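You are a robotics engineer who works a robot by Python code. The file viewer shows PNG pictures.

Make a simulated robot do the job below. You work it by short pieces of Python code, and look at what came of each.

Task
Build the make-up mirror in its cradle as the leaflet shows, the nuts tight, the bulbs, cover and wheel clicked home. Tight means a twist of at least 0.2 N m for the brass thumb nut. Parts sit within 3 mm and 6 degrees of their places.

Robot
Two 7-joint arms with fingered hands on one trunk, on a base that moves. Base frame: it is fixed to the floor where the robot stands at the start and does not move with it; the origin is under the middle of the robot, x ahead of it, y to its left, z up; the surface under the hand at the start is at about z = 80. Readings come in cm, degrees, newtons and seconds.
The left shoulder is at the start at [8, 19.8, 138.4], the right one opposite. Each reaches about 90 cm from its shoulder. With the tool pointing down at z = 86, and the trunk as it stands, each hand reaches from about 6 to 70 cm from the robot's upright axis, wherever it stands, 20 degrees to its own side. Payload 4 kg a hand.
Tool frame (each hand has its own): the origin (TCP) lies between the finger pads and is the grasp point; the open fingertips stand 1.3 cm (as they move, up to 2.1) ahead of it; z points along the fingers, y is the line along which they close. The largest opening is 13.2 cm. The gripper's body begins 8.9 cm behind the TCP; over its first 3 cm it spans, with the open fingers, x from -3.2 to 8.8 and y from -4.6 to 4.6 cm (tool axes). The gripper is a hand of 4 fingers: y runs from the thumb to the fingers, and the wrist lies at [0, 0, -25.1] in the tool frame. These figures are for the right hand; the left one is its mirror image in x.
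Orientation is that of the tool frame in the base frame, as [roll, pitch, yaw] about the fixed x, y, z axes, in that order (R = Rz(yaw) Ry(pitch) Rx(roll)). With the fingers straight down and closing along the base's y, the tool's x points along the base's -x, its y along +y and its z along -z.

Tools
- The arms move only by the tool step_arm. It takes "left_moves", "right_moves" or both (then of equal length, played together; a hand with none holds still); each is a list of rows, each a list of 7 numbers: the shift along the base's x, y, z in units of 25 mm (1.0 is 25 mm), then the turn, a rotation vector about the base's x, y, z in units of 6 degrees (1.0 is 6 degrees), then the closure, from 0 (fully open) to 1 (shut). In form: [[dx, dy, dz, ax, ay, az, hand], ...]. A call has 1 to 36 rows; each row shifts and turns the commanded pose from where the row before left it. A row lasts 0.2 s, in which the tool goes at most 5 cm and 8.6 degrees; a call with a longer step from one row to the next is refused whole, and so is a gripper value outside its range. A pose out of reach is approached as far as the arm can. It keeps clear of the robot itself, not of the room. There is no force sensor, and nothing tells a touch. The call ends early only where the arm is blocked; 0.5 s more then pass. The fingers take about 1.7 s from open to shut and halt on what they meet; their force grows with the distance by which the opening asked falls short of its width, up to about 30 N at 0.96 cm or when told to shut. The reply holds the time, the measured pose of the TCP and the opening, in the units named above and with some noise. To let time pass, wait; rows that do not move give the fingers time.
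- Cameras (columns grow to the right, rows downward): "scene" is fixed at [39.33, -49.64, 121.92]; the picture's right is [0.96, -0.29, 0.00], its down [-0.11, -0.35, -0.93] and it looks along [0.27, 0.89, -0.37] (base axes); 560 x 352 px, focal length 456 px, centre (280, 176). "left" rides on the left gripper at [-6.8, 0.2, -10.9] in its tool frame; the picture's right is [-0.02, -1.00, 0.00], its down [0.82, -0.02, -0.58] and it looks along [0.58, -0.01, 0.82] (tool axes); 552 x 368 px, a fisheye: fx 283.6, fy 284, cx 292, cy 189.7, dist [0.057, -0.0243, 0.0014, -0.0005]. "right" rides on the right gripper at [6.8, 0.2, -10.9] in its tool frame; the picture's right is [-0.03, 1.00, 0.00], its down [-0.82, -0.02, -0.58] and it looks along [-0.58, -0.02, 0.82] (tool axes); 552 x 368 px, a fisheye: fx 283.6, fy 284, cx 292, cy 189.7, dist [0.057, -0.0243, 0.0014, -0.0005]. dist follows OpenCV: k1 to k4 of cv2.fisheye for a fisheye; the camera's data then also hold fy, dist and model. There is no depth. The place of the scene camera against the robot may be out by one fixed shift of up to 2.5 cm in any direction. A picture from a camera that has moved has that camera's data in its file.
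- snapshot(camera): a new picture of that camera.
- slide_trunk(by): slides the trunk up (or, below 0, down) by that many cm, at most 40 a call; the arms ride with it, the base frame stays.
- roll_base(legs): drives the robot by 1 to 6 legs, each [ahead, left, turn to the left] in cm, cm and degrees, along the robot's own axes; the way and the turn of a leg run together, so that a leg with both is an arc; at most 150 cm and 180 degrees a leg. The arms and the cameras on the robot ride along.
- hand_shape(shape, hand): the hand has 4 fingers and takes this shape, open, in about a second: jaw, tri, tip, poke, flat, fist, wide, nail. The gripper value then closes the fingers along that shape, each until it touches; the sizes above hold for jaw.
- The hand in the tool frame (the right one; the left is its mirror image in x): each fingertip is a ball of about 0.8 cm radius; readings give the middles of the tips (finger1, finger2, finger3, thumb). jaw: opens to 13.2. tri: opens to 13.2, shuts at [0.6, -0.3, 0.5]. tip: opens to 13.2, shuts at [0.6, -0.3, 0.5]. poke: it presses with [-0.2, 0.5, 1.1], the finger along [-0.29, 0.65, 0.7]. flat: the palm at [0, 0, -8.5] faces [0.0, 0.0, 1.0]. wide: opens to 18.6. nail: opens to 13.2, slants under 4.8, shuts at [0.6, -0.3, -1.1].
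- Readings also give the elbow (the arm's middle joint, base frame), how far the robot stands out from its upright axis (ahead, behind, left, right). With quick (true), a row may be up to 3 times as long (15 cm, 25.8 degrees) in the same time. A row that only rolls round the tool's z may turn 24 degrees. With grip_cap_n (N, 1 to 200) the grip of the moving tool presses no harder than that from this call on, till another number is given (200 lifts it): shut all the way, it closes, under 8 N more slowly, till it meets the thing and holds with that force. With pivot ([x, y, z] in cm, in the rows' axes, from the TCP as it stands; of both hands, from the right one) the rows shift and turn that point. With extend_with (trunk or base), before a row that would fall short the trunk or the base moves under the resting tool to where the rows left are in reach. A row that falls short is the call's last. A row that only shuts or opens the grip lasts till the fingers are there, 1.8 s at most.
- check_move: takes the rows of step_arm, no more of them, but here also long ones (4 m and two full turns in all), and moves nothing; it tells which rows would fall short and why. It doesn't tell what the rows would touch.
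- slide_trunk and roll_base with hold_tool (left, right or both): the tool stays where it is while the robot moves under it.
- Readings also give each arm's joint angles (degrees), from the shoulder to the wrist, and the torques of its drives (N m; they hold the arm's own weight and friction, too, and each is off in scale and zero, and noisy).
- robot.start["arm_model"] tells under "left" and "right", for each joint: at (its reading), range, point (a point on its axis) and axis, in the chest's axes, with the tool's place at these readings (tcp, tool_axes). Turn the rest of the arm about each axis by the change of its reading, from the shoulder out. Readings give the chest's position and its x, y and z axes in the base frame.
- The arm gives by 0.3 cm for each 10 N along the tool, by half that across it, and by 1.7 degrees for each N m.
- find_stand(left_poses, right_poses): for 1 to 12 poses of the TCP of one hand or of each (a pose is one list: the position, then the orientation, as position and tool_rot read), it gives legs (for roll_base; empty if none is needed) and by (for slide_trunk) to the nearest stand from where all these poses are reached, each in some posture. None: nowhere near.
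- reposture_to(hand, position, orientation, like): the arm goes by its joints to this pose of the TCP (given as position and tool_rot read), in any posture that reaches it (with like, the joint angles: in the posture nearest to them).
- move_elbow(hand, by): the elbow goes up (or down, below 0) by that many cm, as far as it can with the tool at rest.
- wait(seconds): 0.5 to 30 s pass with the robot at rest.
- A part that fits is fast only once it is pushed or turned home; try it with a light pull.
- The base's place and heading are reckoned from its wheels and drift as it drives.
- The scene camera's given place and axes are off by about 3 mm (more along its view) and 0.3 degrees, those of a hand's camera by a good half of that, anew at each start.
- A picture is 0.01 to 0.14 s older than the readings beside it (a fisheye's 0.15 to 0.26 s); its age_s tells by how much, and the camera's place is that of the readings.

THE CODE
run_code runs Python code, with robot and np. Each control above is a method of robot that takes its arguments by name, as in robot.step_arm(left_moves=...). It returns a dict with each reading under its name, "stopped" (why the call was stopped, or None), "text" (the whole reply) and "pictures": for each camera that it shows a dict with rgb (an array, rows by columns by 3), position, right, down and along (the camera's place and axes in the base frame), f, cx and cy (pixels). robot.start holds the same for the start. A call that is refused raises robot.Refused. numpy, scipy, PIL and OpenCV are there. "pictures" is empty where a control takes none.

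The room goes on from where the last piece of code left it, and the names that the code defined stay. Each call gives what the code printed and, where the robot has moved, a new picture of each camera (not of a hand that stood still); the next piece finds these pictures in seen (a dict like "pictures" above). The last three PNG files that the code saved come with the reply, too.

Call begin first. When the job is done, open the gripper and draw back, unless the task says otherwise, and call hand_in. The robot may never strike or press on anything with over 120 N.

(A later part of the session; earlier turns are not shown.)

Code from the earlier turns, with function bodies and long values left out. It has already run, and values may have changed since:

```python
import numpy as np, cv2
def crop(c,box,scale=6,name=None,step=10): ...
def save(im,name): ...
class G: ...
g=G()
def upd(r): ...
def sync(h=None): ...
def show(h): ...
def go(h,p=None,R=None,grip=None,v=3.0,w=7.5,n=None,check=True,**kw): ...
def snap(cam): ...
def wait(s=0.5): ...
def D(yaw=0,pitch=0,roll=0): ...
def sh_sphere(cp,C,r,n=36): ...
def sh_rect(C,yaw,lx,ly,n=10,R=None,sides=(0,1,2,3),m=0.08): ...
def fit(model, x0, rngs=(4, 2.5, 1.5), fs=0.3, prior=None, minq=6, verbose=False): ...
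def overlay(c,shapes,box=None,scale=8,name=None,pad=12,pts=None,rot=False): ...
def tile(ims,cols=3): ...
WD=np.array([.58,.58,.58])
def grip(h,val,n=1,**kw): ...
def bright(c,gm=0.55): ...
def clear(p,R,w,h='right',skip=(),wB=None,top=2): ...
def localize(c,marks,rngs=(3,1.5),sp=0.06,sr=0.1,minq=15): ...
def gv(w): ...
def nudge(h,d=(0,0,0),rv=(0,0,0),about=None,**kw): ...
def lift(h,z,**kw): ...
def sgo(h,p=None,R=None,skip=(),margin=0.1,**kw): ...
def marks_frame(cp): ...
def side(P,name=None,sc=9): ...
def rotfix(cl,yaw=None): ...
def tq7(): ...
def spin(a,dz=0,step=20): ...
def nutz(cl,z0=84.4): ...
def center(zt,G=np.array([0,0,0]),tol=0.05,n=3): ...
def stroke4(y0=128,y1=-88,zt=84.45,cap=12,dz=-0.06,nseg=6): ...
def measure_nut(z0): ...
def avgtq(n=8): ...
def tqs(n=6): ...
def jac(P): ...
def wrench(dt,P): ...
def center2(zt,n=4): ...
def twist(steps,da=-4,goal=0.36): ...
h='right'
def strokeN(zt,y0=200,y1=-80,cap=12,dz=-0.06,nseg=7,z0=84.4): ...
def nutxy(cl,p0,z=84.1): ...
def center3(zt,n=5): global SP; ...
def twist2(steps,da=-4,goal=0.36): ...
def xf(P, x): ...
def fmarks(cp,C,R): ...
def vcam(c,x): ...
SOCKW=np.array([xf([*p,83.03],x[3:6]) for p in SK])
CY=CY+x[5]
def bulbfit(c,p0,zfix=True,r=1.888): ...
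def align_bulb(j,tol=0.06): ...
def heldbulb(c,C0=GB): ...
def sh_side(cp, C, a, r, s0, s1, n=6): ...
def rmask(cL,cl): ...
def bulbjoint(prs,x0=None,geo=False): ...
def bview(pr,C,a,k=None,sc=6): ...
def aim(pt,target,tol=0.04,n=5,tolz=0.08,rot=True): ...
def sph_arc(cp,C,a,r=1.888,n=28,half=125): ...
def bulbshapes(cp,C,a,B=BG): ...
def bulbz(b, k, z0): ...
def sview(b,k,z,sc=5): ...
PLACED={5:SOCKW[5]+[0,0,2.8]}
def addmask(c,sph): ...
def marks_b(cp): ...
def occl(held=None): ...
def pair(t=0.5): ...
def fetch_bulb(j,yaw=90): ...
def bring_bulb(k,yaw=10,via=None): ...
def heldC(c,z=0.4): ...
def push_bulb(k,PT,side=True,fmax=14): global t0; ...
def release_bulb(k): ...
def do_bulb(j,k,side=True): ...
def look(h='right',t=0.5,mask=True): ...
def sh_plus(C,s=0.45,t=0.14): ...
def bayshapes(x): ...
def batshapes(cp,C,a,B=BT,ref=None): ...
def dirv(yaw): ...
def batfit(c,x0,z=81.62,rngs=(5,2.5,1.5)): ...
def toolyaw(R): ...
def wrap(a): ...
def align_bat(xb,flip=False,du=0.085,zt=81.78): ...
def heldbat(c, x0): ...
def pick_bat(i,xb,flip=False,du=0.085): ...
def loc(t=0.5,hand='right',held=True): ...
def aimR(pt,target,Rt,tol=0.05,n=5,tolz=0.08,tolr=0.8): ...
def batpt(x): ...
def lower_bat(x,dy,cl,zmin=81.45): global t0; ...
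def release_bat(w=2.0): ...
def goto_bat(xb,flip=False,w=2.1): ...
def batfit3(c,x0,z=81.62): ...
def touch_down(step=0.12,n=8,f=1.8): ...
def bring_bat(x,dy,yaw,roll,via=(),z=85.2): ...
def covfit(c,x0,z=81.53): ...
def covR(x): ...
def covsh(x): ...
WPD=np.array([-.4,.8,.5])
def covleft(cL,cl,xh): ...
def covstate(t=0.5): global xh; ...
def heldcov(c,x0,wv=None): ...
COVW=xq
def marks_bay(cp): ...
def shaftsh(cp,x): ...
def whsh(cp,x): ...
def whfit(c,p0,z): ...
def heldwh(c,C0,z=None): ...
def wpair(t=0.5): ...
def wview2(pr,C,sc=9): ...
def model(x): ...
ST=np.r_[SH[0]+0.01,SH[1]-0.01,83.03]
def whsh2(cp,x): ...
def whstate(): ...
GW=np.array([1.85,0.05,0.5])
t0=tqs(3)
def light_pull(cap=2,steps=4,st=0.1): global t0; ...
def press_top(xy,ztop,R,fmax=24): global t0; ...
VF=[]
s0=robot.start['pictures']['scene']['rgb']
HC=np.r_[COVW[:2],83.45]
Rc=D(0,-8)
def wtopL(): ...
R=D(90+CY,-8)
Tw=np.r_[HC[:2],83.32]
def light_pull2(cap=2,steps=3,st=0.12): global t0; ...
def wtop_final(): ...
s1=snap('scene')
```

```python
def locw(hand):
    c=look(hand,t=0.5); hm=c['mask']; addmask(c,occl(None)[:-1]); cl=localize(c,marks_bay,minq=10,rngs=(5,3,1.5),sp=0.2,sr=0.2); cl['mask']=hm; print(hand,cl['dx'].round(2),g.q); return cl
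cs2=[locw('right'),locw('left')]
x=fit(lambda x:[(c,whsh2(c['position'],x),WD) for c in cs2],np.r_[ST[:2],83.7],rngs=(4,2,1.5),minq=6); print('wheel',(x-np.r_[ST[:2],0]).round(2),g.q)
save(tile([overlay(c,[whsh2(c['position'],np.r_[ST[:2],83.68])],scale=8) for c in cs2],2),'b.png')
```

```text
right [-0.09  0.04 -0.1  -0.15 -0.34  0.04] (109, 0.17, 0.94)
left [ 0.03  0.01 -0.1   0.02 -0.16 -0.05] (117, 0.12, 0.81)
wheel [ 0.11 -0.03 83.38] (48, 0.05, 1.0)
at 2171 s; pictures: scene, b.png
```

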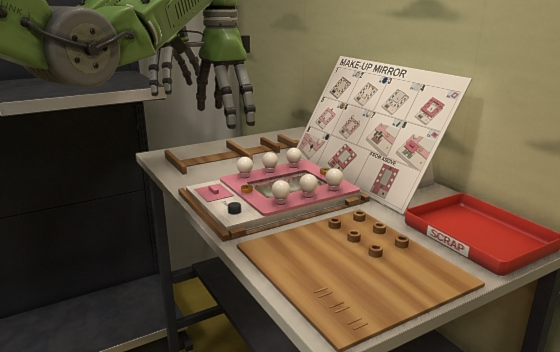

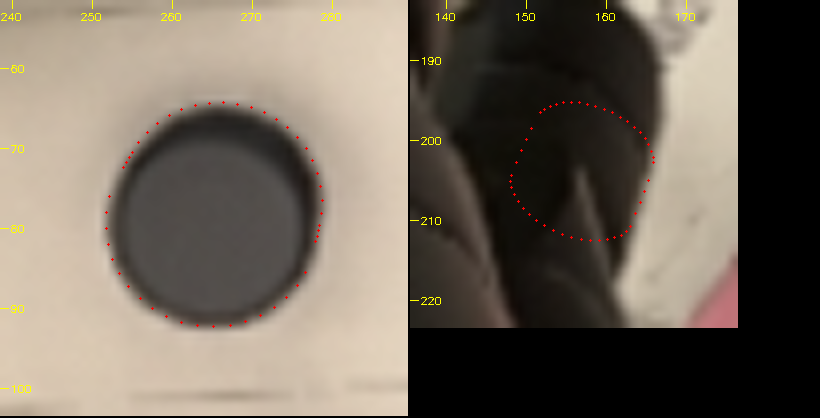

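Request:
hand_in()

```text
Handed in.
```

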